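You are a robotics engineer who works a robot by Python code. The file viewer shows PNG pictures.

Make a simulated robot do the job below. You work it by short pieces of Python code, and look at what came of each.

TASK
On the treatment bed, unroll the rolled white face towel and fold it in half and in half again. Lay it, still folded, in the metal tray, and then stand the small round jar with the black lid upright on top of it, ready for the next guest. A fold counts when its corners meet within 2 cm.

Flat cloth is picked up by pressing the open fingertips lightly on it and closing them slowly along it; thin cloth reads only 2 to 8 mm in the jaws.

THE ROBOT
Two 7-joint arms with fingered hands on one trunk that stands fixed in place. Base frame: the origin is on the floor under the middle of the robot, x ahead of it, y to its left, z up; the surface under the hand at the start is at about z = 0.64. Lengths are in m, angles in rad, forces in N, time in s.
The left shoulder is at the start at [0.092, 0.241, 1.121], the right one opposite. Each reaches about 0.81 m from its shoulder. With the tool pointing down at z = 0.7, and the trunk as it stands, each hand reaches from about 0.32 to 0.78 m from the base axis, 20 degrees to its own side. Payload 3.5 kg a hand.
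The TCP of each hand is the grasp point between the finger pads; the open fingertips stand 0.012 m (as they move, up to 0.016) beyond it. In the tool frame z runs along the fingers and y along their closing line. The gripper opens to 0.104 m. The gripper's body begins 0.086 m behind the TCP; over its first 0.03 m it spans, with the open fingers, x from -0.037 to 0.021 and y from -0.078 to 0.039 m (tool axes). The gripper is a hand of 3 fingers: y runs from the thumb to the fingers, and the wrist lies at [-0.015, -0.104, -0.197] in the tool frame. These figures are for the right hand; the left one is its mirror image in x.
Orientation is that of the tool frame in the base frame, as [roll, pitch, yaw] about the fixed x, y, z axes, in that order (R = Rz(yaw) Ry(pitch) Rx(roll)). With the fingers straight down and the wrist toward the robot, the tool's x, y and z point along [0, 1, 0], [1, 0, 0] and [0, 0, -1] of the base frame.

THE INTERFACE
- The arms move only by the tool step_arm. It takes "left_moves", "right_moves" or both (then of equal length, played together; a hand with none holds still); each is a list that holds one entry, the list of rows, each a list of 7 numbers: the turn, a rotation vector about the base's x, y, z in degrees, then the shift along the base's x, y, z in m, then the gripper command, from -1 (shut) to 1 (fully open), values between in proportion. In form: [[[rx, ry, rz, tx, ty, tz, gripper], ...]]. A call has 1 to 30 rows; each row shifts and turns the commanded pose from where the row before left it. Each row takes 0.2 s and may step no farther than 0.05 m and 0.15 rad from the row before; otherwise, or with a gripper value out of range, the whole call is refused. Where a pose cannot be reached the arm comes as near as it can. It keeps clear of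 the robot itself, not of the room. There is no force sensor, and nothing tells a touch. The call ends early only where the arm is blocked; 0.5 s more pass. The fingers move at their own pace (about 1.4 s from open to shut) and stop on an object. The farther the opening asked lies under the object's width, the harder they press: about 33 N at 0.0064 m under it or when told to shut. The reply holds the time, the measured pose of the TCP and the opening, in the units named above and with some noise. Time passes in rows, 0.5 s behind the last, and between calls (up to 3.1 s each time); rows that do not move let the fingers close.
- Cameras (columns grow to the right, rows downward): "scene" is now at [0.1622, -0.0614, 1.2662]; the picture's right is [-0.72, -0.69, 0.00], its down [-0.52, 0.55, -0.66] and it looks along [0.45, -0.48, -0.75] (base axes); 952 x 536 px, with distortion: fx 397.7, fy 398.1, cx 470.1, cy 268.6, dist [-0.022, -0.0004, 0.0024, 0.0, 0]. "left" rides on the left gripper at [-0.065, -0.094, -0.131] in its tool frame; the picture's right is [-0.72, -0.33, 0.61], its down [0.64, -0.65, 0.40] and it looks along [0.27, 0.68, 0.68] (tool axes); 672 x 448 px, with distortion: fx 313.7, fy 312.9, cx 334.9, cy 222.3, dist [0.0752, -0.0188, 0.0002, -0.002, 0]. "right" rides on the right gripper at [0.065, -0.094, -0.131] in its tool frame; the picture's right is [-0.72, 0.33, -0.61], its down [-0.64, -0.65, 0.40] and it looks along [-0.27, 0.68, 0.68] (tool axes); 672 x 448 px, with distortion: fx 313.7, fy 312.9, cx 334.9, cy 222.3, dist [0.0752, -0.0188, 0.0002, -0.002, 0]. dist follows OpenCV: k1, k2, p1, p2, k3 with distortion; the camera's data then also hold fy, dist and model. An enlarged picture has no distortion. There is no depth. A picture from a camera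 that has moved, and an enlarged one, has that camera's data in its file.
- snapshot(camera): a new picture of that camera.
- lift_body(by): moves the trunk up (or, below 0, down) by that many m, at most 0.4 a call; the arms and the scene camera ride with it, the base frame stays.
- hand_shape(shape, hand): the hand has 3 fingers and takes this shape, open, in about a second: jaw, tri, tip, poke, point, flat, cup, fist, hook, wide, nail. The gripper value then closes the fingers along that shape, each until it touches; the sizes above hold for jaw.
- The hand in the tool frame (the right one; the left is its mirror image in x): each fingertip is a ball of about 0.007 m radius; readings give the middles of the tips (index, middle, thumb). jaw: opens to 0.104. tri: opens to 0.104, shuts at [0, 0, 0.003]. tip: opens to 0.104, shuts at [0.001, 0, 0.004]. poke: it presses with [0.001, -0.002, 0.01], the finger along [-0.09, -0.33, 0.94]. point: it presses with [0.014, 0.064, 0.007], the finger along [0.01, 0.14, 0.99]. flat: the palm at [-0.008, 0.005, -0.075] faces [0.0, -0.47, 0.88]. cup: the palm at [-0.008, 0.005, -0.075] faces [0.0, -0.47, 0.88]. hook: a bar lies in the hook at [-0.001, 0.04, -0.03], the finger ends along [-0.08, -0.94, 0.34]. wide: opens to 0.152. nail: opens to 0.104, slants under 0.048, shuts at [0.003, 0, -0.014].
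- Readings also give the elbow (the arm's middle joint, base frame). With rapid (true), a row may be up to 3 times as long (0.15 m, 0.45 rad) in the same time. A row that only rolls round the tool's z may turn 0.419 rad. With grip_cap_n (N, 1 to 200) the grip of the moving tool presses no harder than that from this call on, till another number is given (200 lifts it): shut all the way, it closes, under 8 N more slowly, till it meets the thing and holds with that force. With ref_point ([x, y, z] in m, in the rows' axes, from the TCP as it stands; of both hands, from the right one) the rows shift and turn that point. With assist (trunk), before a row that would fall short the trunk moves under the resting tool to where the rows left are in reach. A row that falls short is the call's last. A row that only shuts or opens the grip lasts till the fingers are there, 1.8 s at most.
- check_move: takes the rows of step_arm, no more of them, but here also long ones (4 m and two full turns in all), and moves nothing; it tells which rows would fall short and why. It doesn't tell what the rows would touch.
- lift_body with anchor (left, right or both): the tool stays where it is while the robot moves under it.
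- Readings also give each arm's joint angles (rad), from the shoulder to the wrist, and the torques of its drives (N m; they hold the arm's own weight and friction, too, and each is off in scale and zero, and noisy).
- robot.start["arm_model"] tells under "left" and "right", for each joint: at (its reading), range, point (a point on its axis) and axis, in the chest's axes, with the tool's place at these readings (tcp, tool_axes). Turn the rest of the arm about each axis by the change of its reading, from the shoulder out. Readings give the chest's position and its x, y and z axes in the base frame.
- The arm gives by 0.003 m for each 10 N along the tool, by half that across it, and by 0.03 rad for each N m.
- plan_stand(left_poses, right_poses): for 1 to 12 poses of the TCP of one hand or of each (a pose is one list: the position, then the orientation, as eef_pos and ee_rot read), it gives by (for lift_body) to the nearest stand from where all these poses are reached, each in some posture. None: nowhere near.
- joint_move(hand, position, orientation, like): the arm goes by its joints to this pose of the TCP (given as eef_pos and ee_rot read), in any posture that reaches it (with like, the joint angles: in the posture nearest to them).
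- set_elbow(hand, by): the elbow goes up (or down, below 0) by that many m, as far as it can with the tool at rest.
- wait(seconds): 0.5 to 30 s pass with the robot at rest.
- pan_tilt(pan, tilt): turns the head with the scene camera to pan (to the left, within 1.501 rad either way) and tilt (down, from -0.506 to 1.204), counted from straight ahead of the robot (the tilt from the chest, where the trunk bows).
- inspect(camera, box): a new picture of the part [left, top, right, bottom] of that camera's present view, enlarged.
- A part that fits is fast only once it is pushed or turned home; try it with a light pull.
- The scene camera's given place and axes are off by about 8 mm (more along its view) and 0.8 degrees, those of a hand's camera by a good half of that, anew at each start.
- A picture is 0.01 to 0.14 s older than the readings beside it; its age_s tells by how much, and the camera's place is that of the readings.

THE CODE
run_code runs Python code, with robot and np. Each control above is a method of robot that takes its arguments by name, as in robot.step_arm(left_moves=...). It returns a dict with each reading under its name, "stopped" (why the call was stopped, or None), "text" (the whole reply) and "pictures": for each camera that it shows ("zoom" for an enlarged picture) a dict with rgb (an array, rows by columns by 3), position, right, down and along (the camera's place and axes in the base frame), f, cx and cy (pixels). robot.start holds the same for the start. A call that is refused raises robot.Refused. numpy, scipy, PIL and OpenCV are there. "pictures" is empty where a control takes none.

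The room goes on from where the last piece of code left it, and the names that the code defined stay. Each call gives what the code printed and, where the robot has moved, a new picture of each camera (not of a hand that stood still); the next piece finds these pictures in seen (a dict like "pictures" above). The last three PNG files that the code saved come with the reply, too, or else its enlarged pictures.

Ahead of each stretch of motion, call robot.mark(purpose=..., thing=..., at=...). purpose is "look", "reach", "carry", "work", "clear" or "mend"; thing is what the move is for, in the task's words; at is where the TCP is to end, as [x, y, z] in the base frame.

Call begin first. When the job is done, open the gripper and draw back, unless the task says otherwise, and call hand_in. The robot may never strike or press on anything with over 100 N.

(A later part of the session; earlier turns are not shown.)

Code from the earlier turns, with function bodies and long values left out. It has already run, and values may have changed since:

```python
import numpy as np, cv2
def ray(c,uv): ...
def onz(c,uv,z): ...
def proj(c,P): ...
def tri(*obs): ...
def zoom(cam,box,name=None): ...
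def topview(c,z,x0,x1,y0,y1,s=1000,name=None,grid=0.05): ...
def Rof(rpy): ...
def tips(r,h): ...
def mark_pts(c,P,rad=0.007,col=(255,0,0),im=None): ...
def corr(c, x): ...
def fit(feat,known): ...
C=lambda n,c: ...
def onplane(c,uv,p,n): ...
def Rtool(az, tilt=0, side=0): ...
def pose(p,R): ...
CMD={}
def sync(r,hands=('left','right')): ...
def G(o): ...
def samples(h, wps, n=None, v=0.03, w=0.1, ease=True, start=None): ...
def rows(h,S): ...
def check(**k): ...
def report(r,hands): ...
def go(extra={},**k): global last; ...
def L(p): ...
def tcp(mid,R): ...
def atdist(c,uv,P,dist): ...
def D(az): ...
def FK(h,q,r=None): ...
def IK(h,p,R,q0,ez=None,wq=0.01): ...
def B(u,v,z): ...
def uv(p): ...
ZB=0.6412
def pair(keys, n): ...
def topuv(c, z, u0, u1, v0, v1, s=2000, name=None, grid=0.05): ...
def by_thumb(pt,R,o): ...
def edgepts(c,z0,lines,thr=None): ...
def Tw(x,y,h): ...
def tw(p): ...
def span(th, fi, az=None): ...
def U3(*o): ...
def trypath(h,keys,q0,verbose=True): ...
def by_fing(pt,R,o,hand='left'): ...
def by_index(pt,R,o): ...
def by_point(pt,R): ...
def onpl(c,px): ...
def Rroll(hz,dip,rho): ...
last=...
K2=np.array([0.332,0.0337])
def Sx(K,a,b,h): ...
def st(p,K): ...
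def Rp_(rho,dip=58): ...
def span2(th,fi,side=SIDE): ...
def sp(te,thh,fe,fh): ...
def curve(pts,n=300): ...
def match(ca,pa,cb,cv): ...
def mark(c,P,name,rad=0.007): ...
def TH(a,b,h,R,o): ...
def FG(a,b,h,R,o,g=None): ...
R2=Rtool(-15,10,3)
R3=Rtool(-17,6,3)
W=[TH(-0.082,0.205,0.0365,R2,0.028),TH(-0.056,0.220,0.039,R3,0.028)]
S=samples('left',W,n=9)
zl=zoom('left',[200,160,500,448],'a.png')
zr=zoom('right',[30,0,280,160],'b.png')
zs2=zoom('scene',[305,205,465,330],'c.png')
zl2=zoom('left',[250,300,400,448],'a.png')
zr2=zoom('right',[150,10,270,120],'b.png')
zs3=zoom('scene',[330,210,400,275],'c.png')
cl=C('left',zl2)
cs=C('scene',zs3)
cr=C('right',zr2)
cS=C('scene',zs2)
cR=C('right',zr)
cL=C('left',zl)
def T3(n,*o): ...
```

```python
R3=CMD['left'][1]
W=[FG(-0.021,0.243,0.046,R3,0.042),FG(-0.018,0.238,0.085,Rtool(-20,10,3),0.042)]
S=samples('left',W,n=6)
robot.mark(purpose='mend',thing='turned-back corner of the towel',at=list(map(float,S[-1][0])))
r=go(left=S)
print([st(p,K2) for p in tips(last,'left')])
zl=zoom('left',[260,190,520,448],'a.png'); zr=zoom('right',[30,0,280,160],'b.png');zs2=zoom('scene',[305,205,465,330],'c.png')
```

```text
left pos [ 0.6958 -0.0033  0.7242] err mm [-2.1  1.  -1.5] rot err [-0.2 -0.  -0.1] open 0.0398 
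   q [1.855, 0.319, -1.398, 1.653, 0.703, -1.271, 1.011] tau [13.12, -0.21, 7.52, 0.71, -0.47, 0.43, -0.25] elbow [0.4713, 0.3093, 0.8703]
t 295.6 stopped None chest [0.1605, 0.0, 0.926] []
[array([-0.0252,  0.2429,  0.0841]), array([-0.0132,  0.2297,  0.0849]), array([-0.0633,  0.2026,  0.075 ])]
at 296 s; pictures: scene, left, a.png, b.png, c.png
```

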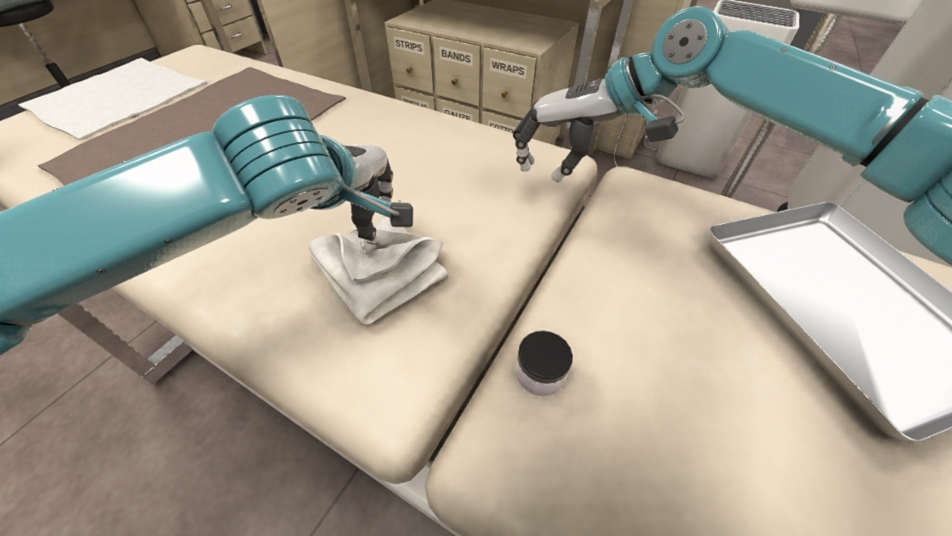

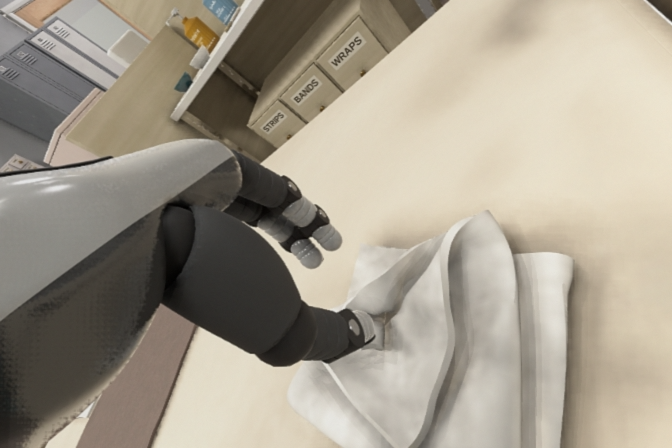

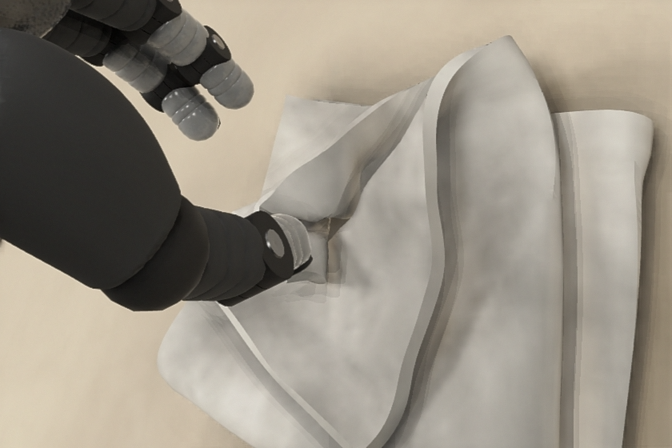

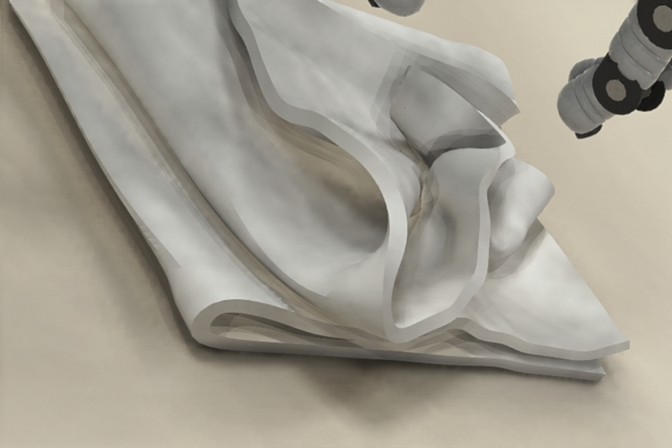

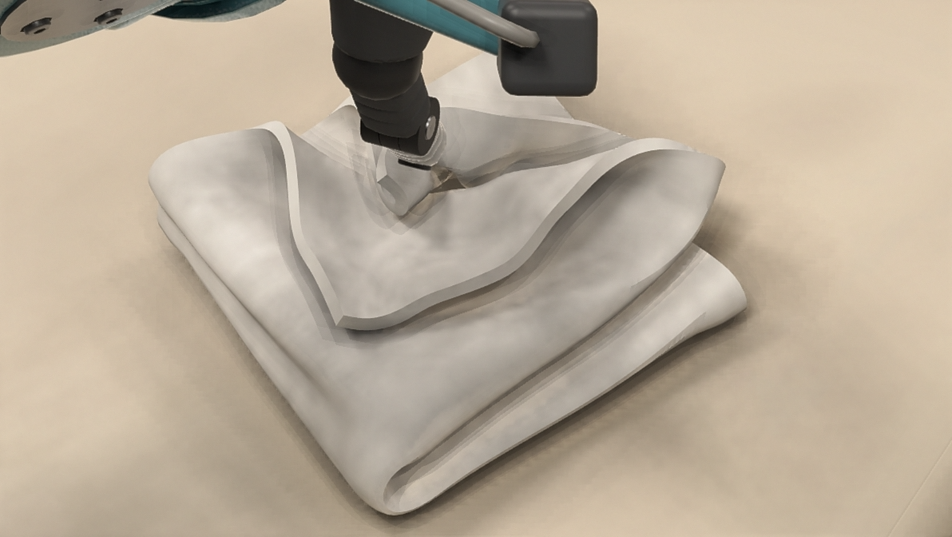

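```python
zl2=zoom('left',[330,270,450,390],'a.png'); zr2=zoom('right',[150,0,260,110],'b.png');zs3=zoom('scene',[340,210,410,265],'c.png')
```

```text
at 296 s; pictures: a.png, b.png, c.png
```

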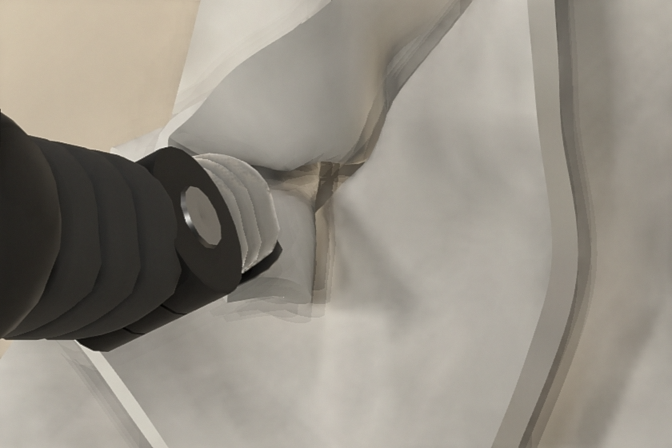

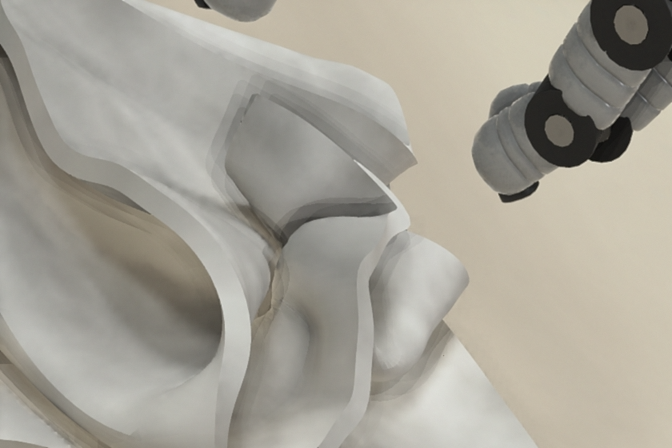

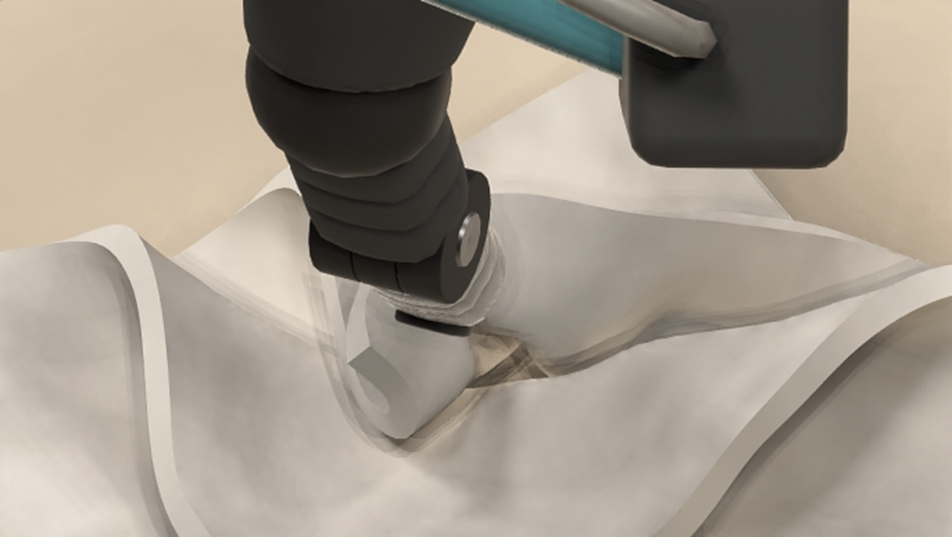

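```python
cl=C('left',zl2);cs=C('scene',zs3);cr=C('right',zr2);cS=C('scene',zs2);cR=C('right',zr);cL=C('left',zl)
T3('tip',(cr,(256,97)),(cs,(358,357)))
T3('tip l',(cl,(230,293)),(cs,(358,357)))
T3('tip all',(cl,(230,293)),(cs,(358,357)),(cr,(256,97)))
T3('foot',(cl,(310,300)),(cs,(402,436)))
T3('foot',(cl,(310,300)),(cr,(228,160)))
T3('crevice',(cl,(320,200)),(cs,(480,380)),(cr,(285,243)))
T3('crest',(cl,(172,140)),(cr,(403,215)))
T3('side fold L3',(cs,(280,180)),(cr,(467,275)))
T3('K2',(cS,(340,322)),(cL,(368,448)))
T3('U flap',(cR,(398,335)),(cS,(722,162)),(cL,(510,40)))
T3('U low',(cR,(200,325)),(cS,(743,297)),(cL,(650,122)))
T3('K3',(cR,(630,345)),(cL,(288,98)))
```

```text
tip [-0.042   0.1944  0.047 ] [0.0, 0.0]
tip l [-0.0541  0.1917  0.0577] [0.0009, 0.0009]
tip all [-0.0422  0.1931  0.0461] [0.0024, 0.0016, 0.0009]
foot [-0.0534  0.1948  0.0401] [0.0008, 0.0008]
foot [-0.0434  0.195   0.0297] [0.0017, 0.0017]
crevice [-0.0344  0.2116  0.025 ] [0.0021, 0.0008, 0.0015]
crest [-0.0105  0.2108  0.0404] [0.0016, 0.0016]
side fold L3 [0.0201 0.2059 0.0273] [0.0006, 0.0006]
K2 [-0.0846  0.1613  0.0415] [0.0013, 0.0013]
U flap [-0.0812  0.2931  0.0275] [0.0018, 0.0019, 0.0036]
U low [-0.1189  0.276   0.0063] [0.0012, 0.0023, 0.0033]
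K3 [0.0325 0.2689 0.0117] [0.0016, 0.0016]
at 296 s; pictures: none, as the robot has not moved
```

```python
Rp=Rtool(-78,-4,0)
Wp=[(tcp(Sx(K2,-0.036,0.200,0.066),Rp),Rtool(-72,-2,0),G(0.022)),(tcp(Sx(K2,-0.0345,0.199,0.0415),Rp),Rp,G(0.020))]
Wf=[(Sx(K2,-0.024,0.212,0.066),Rtool(-68,-4,0),-1.0),(Sx(K2,-0.005,0.236,0.072),Rtool(-55,-5,0),-1.0),(Sx(K2,0.012,0.258,0.056),Rtool(-45,-7,0),-1.0),(Sx(K2,0.020,0.266,0.032),Rtool(-40,-8,0),-1.0)]
S=samples('left',Wp+Wf,n=30)
r=check(left=S)
_=trypath('left',[(p,R) for p,R,g in S[::3]]+[S[-1][:2]],np.array(last['left_joint angles']))
```

```text
every row is in reach
left fingertips at the last pose, as now bent (base frame): [[0.785, -0.046, 0.665], [0.795, -0.033, 0.665], [0.746, -0.005, 0.674]]
    [ 1.86  0.32 -1.4   1.64  0.71 -1.26  1.  ] err 0.0000 0.0 elbow [0.47 0.31 0.87] wrist [0.571 0.048 0.903]
    [ 1.86  0.34 -1.39  1.63  0.79 -1.2   0.87] err 0.0000 0.0 elbow [0.47 0.32 0.87] wrist [0.579 0.061 0.906]
    [ 1.87  0.38 -1.37  1.58  0.97 -1.1   0.6 ] err 0.0000 0.0 elbow [0.47 0.33 0.88] wrist [0.599 0.082 0.911]
    [ 1.86  0.38 -1.33  1.49  1.19 -1.06  0.25] err 0.0000 0.0 elbow [0.47 0.33 0.87] wrist [0.623 0.099 0.914]
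    [ 1.85  0.35 -1.28  1.35  1.38 -1.1  -0.11] err 0.0000 0.0 elbow [0.47 0.32 0.87] wrist [0.65  0.111 0.915]
    [ 1.84  0.29 -1.23  1.17  1.54 -1.2  -0.45] err 0.0000 0.0 elbow [0.47 0.3  0.87] wrist [0.678 0.115 0.912]
    [ 1.84  0.23 -1.24  1.07  1.54 -1.21 -0.52] err 0.0000 0.0 elbow [0.47 0.28 0.87] wrist [0.69  0.107 0.9  ]
    [ 1.89  0.16 -1.27  0.99  1.46 -1.18 -0.3 ] err 0.0000 0.0 elbow [0.48 0.26 0.88] wrist [0.694 0.087 0.917]
    [ 1.93  0.02 -1.31  0.76  1.39 -1.14 -0.16] err 0.0000 0.0 elbow [0.48 0.22 0.89] wrist [0.708 0.059 0.914]
    [ 1.93 -0.14 -1.33  0.47  1.37 -1.09 -0.16] err 0.0000 0.0 elbow [0.47 0.17 0.89] wrist [0.719 0.04  0.892]
    [ 1.93 -0.21 -1.32  0.33  1.38 -1.06 -0.2 ] err 0.0000 0.0 elbow [0.47 0.15 0.89] wrist [0.722 0.036 0.883]
at 296 s; pictures: scene
```

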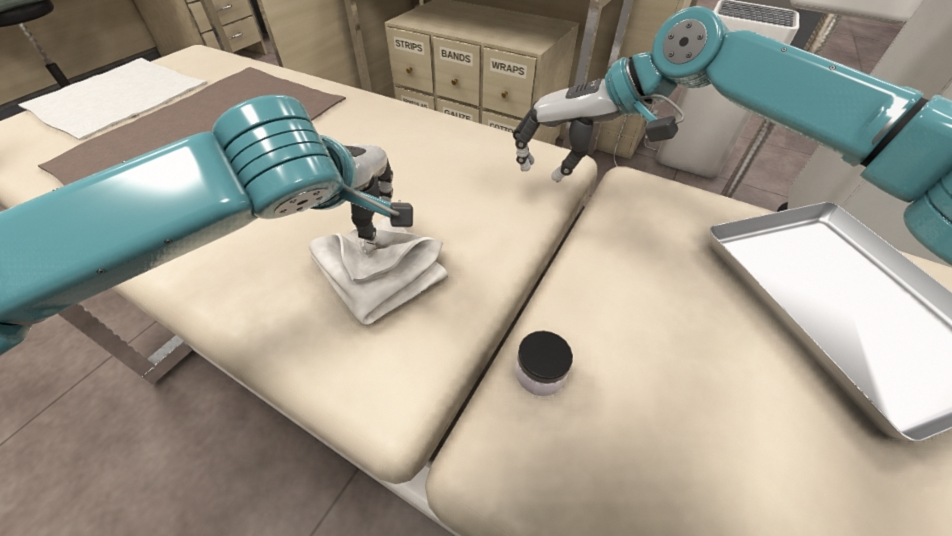

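```python
off=np.array([0.002,-0.001,0.0005])
S=samples('left',[(p+off,R,g) for p,R,g in Wp],n=14)
robot.mark(purpose='mend',thing='turned-back corner of the towel',at=list(map(float,S[-1][0])))
r=go(left=S)
print([st(p,K2) for p in tips(last,'left')])
zl=zoom('left',[270,210,430,370],'a.png'); zr=zoom('right',[130,0,260,110],'b.png');zs2=zoom('scene',[325,205,425,285],'c.png')
```

```text
left pos [0.6963 0.0183 0.6861] err mm [-1.8 -0.2 -0.6] rot err [ 0.2 -0.  -0.3] open 0.0206 
   q [1.834, 0.234, -1.279, 1.047, 1.614, -1.21, -0.642] tau [15.36, -0.03, 6.02, 1.24, 0.4, 0.3, -0.25] elbow [0.4724, 0.2863, 0.8682]
t 299.6 stopped None chest [0.1605, 0.0, 0.9262] []
[array([-0.0438,  0.2159,  0.0396]), array([-0.026 ,  0.2186,  0.0397]), array([-0.0319,  0.1821,  0.0431])]
at 300 s; pictures: scene, left, a.png, b.png, c.png
```

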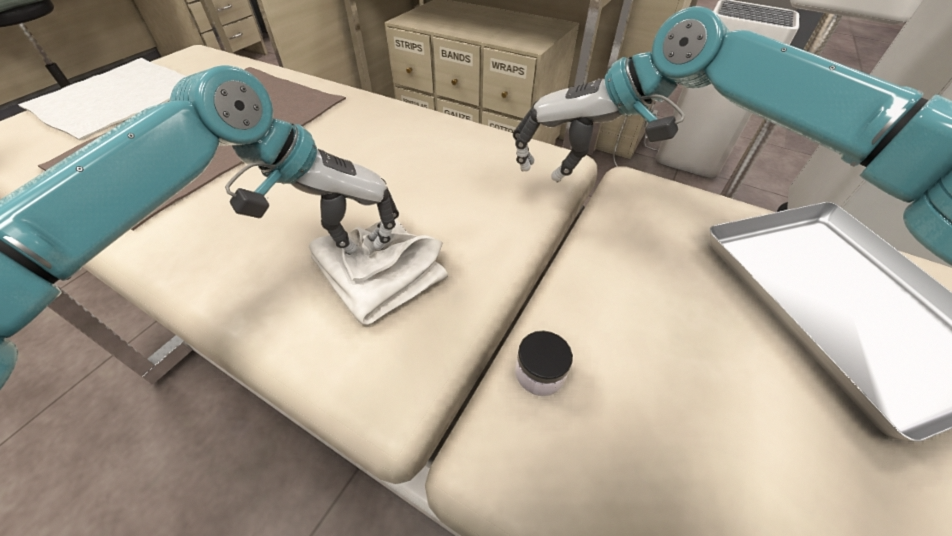

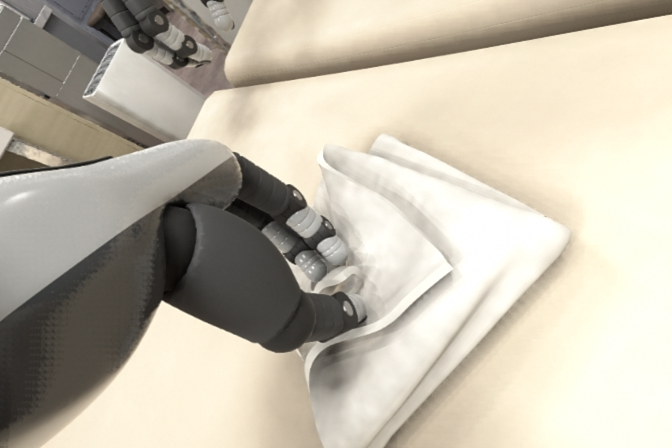

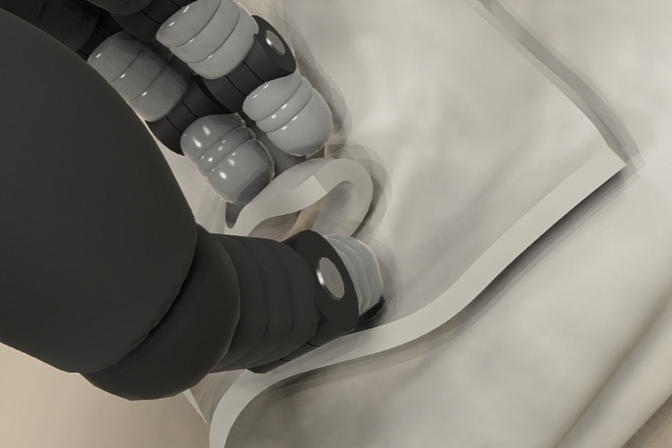

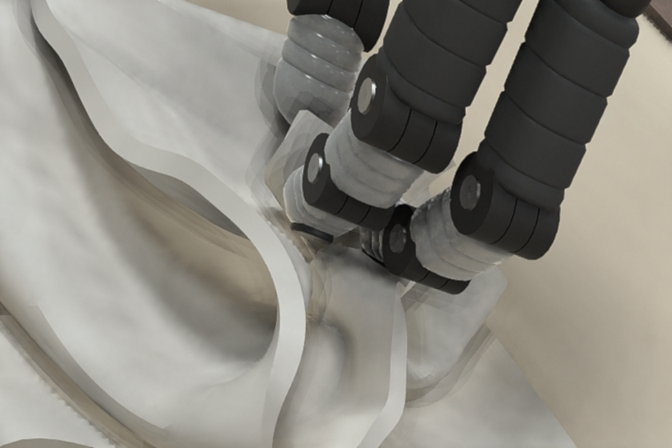

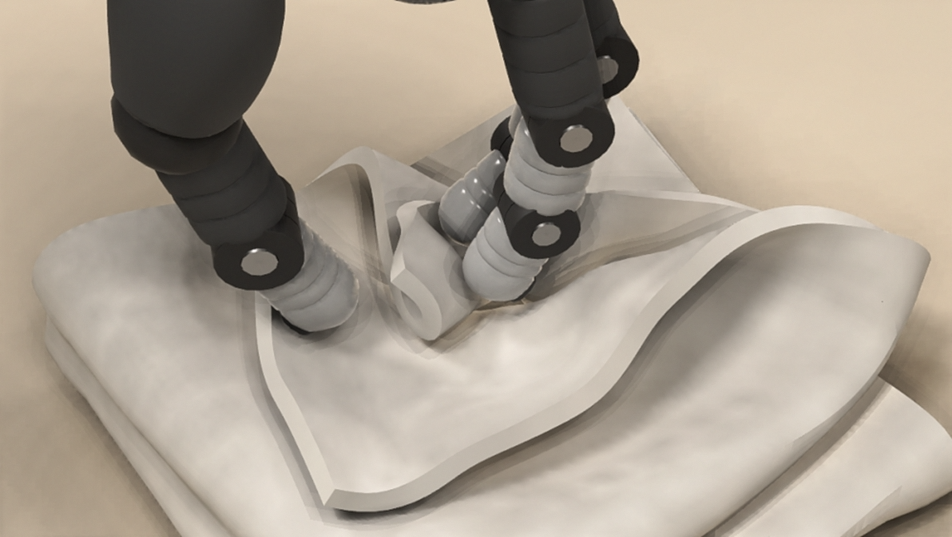

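```python
p0,R0,_=CMD['left']
p1=p0+0.002*R0[:,1]
robot.mark(purpose='mend',thing='turned-back corner of the towel',at=list(map(float,Wf[1][0])))
r=go(left=[(p0+0.001*R0[:,1],R0,G(0.010)),(p1,R0,-1.0),(p1,R0,-1.0)],extra=dict(grip_cap_n=8))
print([st(p,K2) for p in tips(last,'left')])
zl=zoom('left',[270,210,430,370],'a.png');zs2=zoom('scene',[325,205,425,285],'c.png')
```

```text
left pos [0.6962 0.0165 0.686 ] err mm [-2.3 -0.  -0.6] rot err [ 0.2 -0.  -0.3] open 0.0 
   q [1.836, 0.227, -1.281, 1.04, 1.613, -1.21, -0.641] tau [14.99, 0.41, 6.32, 1.44, 0.44, 0.38, -0.28] elbow [0.4771, 0.2776, 0.8655]
t 300.9 stopped None chest [0.1604, 0.0, 0.9262] []
[array([-0.0436,  0.2054,  0.0399]), array([-0.0243,  0.2071,  0.0401]), array([-0.0344,  0.1907,  0.0414])]
at 301 s; pictures: scene, left, a.png, c.png
```

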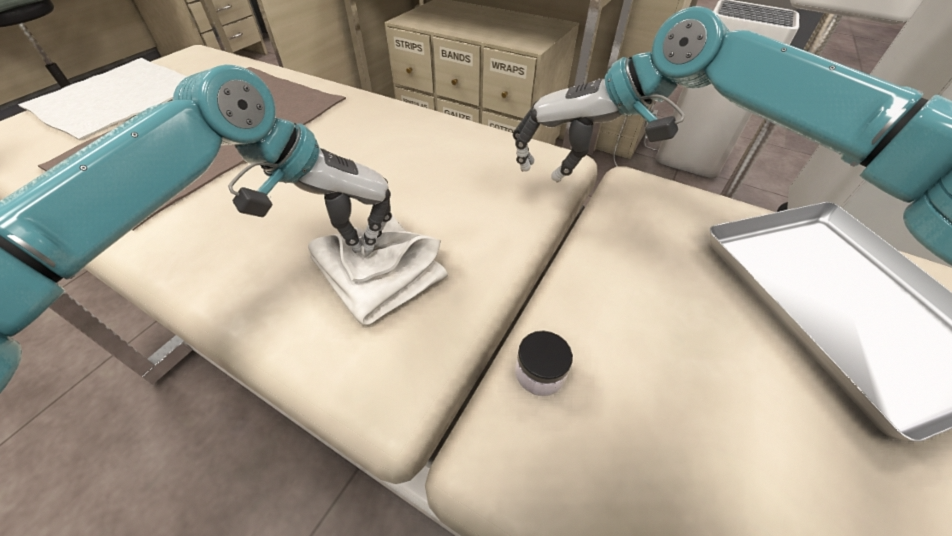

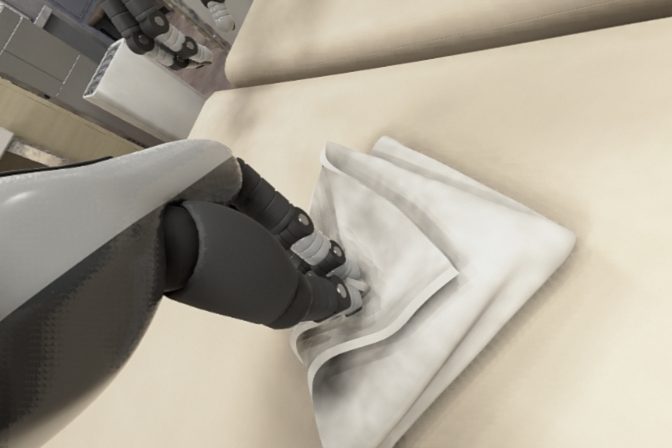

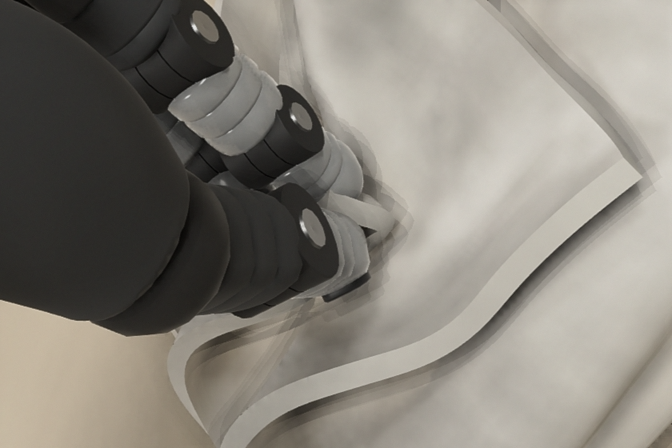

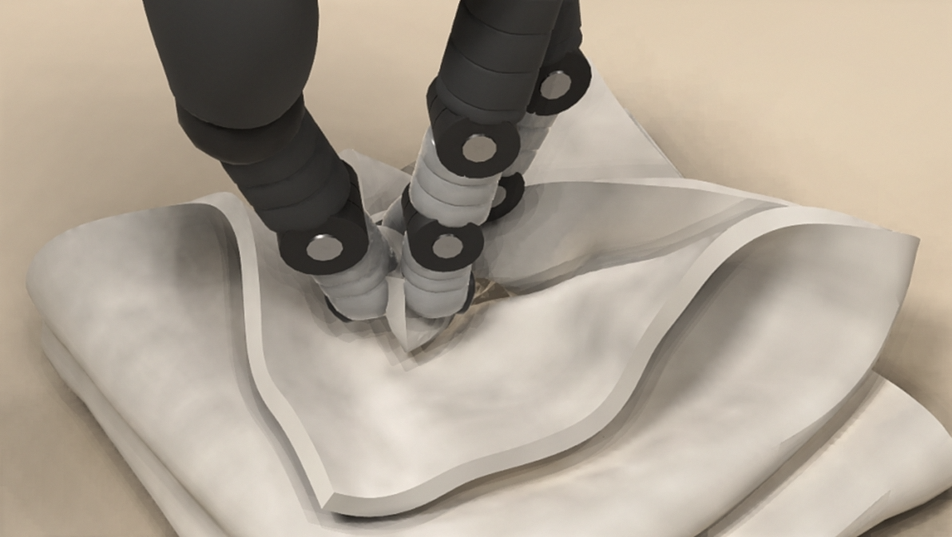

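```python
Wf=[(Sx(K2,-0.027,0.210,0.064),Rtool(-70,-3,0),-1.0),(Sx(K2,-0.008,0.234,0.070),Rtool(-55,-2,0),-1.0)]
r=go(left=samples('left',Wf,n=9))
print([st(p,K2) for p in tips(last,'left')])
zl=zoom('left',[250,170,500,420],'a.png'); zr=zoom('right',[30,0,280,160],'b.png');zs2=zoom('scene',[305,195,465,330],'c.png')
```

```text
left pos [ 0.7306 -0.0031  0.7108] err mm [-2.4  0.9 -0.4] rot err [-0.1 -0.1 -0.5] open 0.0 
   q [1.909, 0.194, -1.349, 1.044, 1.457, -1.073, -0.162] tau [15.22, -0.13, 6.78, 0.82, 0.35, 0.69, -0.33] elbow [0.4781, 0.27, 0.886]
t 303.6 stopped None chest [0.1606, 0.0, 0.9258] []
[array([-0.0161,  0.235 ,  0.0654]), array([0.0016, 0.2321, 0.0641]), array([-0.0115,  0.2234,  0.0661])]
at 304 s; pictures: scene, left, a.png, b.png, c.png
```

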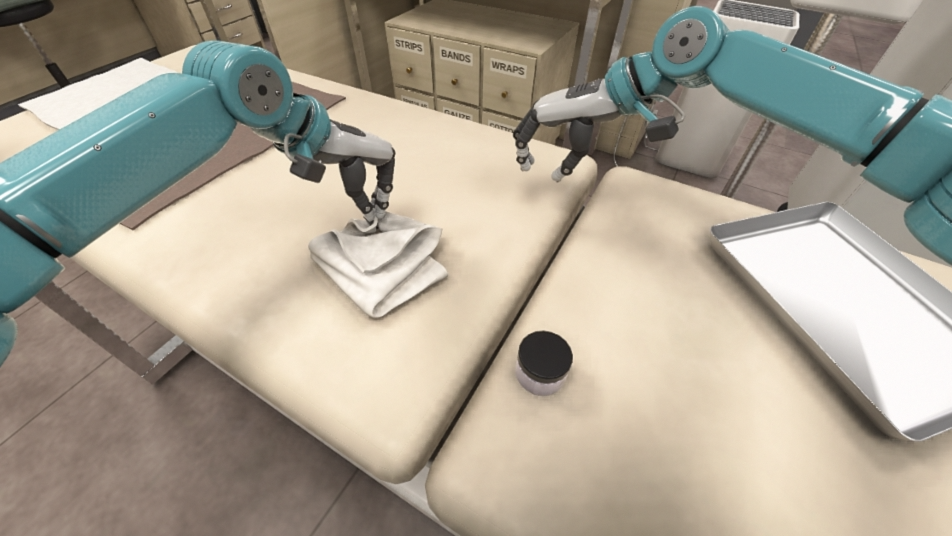

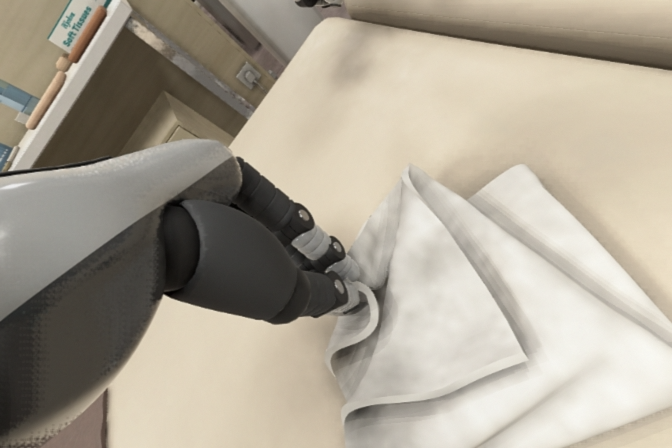

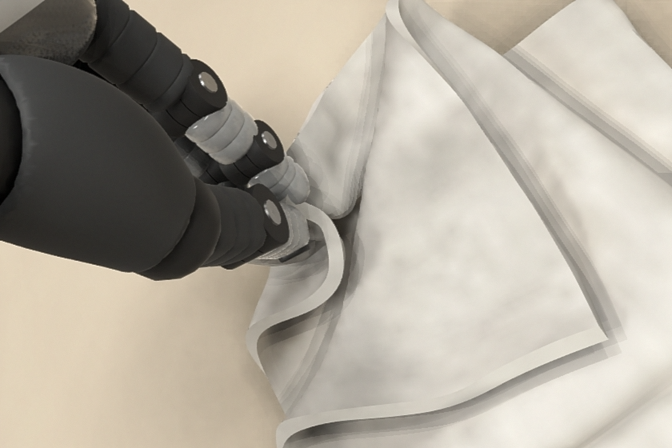

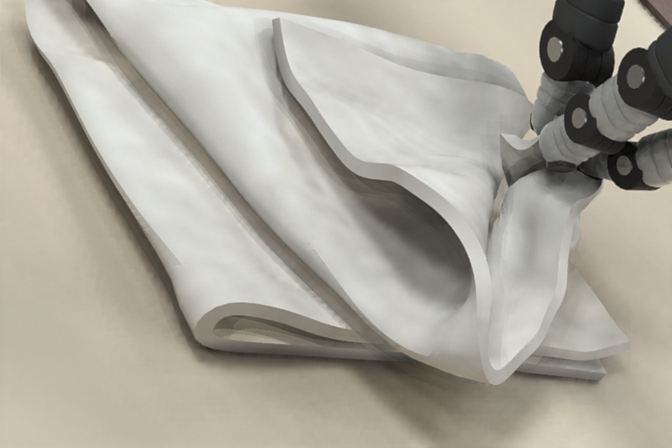

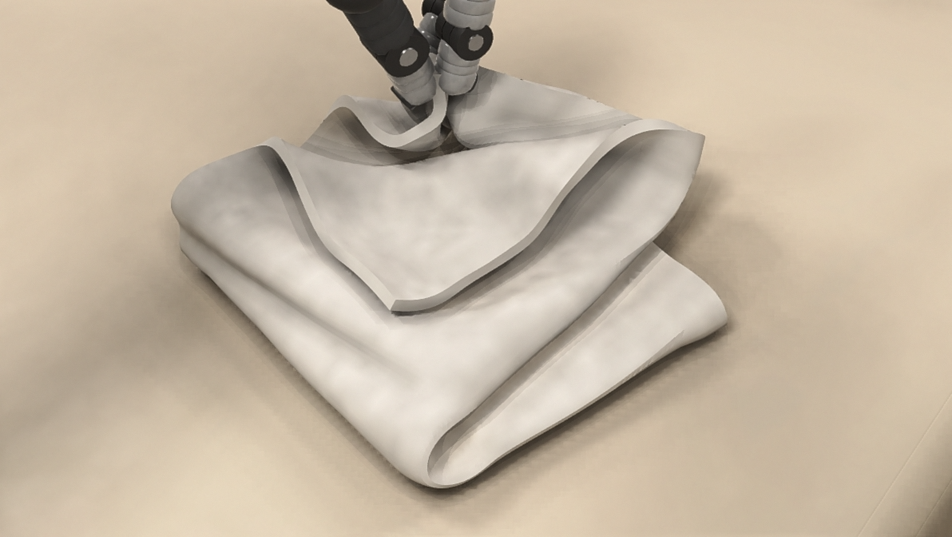

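```python
cS=C('scene',zs2);cR=C('right',zr);cL=C('left',zl);cl0=C('left',robot.snapshot(camera='left')['pictures']['left'])
T3('U flap',(cR,(495,378)),(cS,(702,138)),(cl0,(410,167)))
T3('K2',(cR,(277,20)),(cS,(393,305)),(cl0,(526,357)))
T3('U low',(cR,(200,330)),(cS,(724,315)),(cl0,(522,167)))
for n,px,h in [('K3',(630,345),0.0125),('K1',(605,377),0.003)]: print(n,st(onz(cR,px,ZB+h),K2))
for n,px,h in [('closed',(440,470),0.014),('crease2 open',(178,215),0.02)]: print(n,st(onz(cS,px,ZB+h),K2))
e4=curve([(702,138),(680,128),(650,124),(615,138),(580,175),(545,220),(520,248),(470,280),(430,303),(393,305)])
for px in [(488,330),(486,290),(470,245),(440,200),(400,175),(360,165),(320,120),(285,65)]:
    P,er=match(cR,px,cS,e4);print('L4',px,st(P,K2),er,proj(cS,P)[0].round(),proj(cl0,P)[0].round())
e3=curve([(640,120),(600,102),(560,88),(520,78),(485,68)])
for px in [(520,355),(550,310),(568,260),(580,215),(597,190)]:
    P,er=match(cR,px,cS,e3);print('L3',px,st(P,K2),er,proj(cS,P)[0].round(),proj(cl0,P)[0].round())
c1=curve([(702,138),(695,180),(680,215),(650,243),(600,285),(540,340),(480,395),(440,440)])
for px in [(470,378),(430,355),(380,320),(320,255),(250,180),(180,95)]:
    P,er=match(cR,px,cS,c1);print('crease1',px,st(P,K2),er)
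```

```text
U flap [-0.0591  0.307   0.0294] [0.0029, 0.001, 0.0038]
K2 [-0.0746  0.1776  0.0365] [0.0009, 0.0014, 0.0021]
U low [-0.1178  0.2776  0.006 ] [0.0007, 0.0011, 0.0007]
K3 [0.0339 0.2688 0.0125]
K1 [0.0222 0.278  0.003 ]
closed [-0.1251  0.1663  0.014 ]
crease2 open [0.0244 0.1377 0.02  ]
L4 (488, 330) [-0.0594  0.2987  0.0397] [0.0, 0.0] [682. 129.] [401. 168.]
L4 (486, 290) [-0.059   0.2896  0.0461] [0.0, 0.0] [659. 125.] [400. 173.]
L4 (470, 245) [-0.0655  0.2829  0.055 ] [0.0, 0.0] [650. 124.] [406. 168.]
L4 (440, 200) [-0.0786  0.2808  0.0653] [0.0, 0.0] [662. 126.] [420. 148.]
L4 (400, 175) [-0.0933  0.2836  0.0715] [0.0, 0.0] [692. 133.] [439. 122.]
L4 (360, 165) [-0.0691  0.233   0.0343] [0.0, 0.0] [534. 232.] [457. 248.]
L4 (320, 120) [-0.0732  0.2145  0.0324] [0.0, 0.0] [492. 266.] [481. 277.]
L4 (285, 65) [-0.0776  0.1967  0.0347] [0.0, 0.0] [449. 292.] [506. 307.]
L3 (520, 355) [-0.0371  0.2941  0.0276] [0.0018, 0.0018] [642. 125.] [384. 197.]
L3 (550, 310) [-0.0275  0.2833  0.0369] [0.0, 0.0] [601. 102.] [369. 210.]
L3 (568, 260) [-0.0177  0.2684  0.0457] [0.0, 0.0] [549.  85.] [355. 230.]
L3 (580, 215) [-0.0096  0.254   0.0532] [0.0, 0.0] [500.  72.] [343. 251.]
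L3 (597, 190) [-0.0071  0.2495  0.0593] [0.0028, 0.0028] [483.  60.] [335. 256.]
crease1 (470, 378) [-0.0605  0.3043  0.0251] [0.0, 0.0]
crease1 (430, 355) [-0.0699  0.2967  0.0251] [0.0001, 0.0001]
crease1 (380, 320) [-0.0801  0.2852  0.0247] [0.0001, 0.0001]
crease1 (320, 255) [-0.0892  0.2642  0.0254] [0.0, 0.0]
crease1 (250, 180) [-0.0949  0.2325  0.0196] [0.0, 0.0]
crease1 (180, 95) [-0.1057  0.2084  0.023 ] [0.0, 0.0]
at 304 s; pictures: none, as the robot has not moved
```

```python
W=[(Sx(K2,-0.034,0.206,0.076),Rtool(-76,-3,0),-1.0),(Sx(K2,-0.055,0.188,0.066),Rtool(-93,-4,0),-1.0)]
S=samples('left',W,n=11)
r=check(left=S)
if 'every row' in r['text']:
    robot.mark(purpose='mend',thing='skewed flap of the towel',at=list(map(float,S[-1][0])))
    r=go(left=S)
    print([st(p,K2) for p in tips(last,'left')])
    zr=zoom('right',[10,0,280,160],'b.png');zs2=zoom('scene',[305,205,465,340],'c.png')
```

```text
every row is in reach
left fingertips at the last pose, as now bent (base frame): [[0.663, 0.023, 0.702], [0.681, 0.02, 0.701], [0.672, 0.033, 0.703]]
left pos [0.6692 0.023  0.7063] err mm [-3.8  0.  -0.9] rot err [ 0.1  0.3 -0.4] open 0.0 
   q [1.862, 0.237, -1.258, 1.059, 1.73, -1.347, -0.871] tau [14.51, 0.67, 6.1, 1.17, 0.54, 0.36, -0.29] elbow [0.4755, 0.2851, 0.8757]
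t 306.4 stopped None chest [0.1606, -0.0001, 0.9271] []
[array([-0.0651,  0.1848,  0.0609]), array([-0.0493,  0.1933,  0.0595]), array([-0.0543,  0.1786,  0.0619])]
at 306 s; pictures: scene, left, b.png, c.png
```

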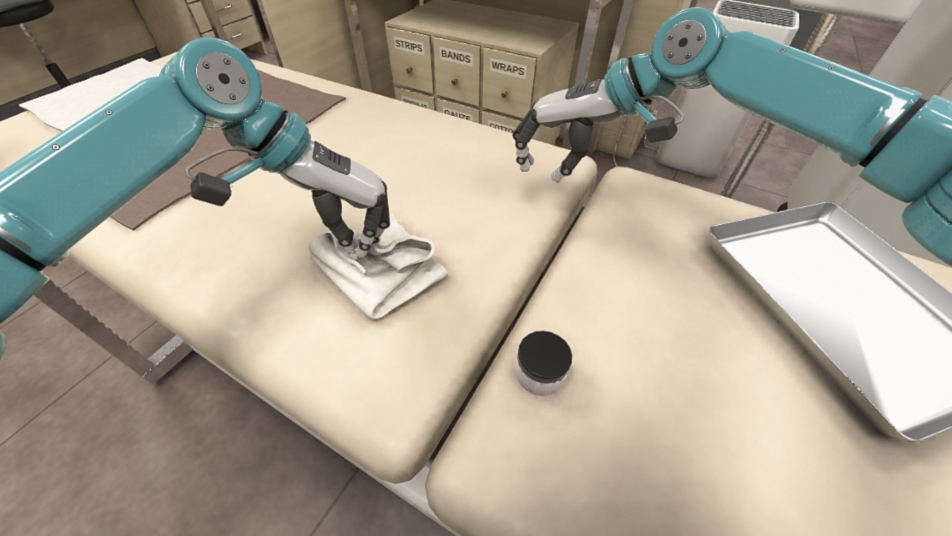

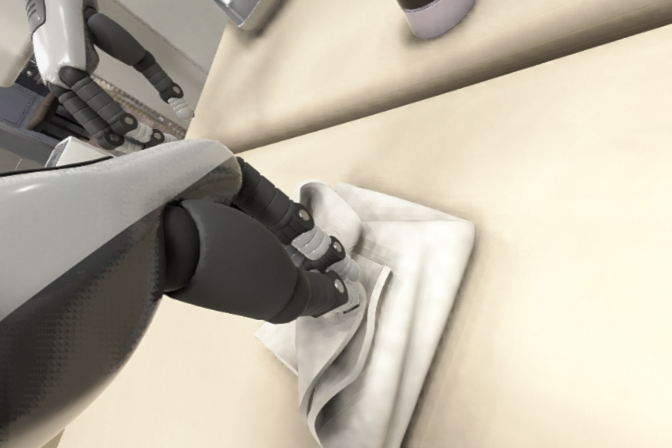

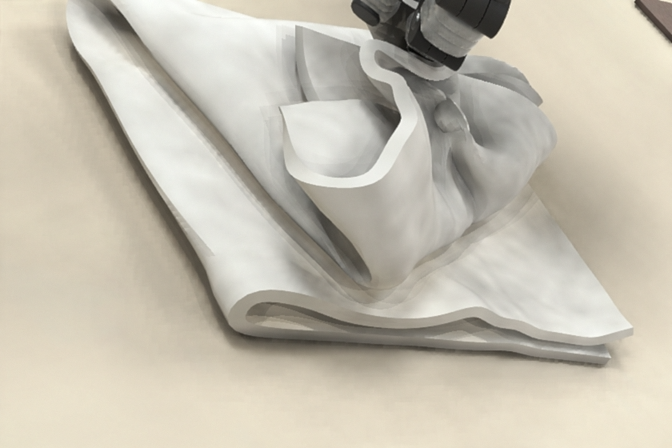

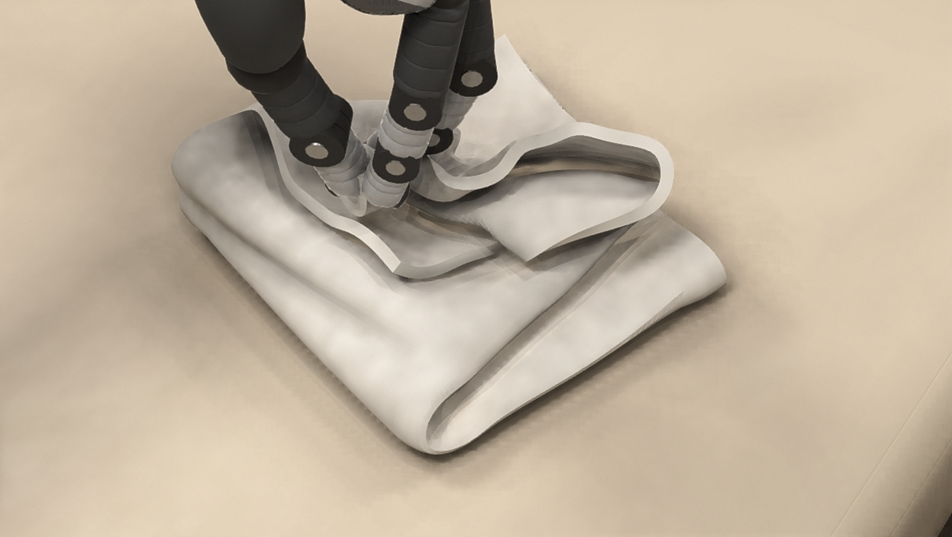

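```python
zl2=zoom('left',[280,230,420,400],'a.png'); zr2=zoom('right',[100,0,240,125],'b.png');zs3=zoom('scene',[330,215,440,285],'c.png')
```

```text
at 306 s; pictures: a.png, b.png, c.png
```

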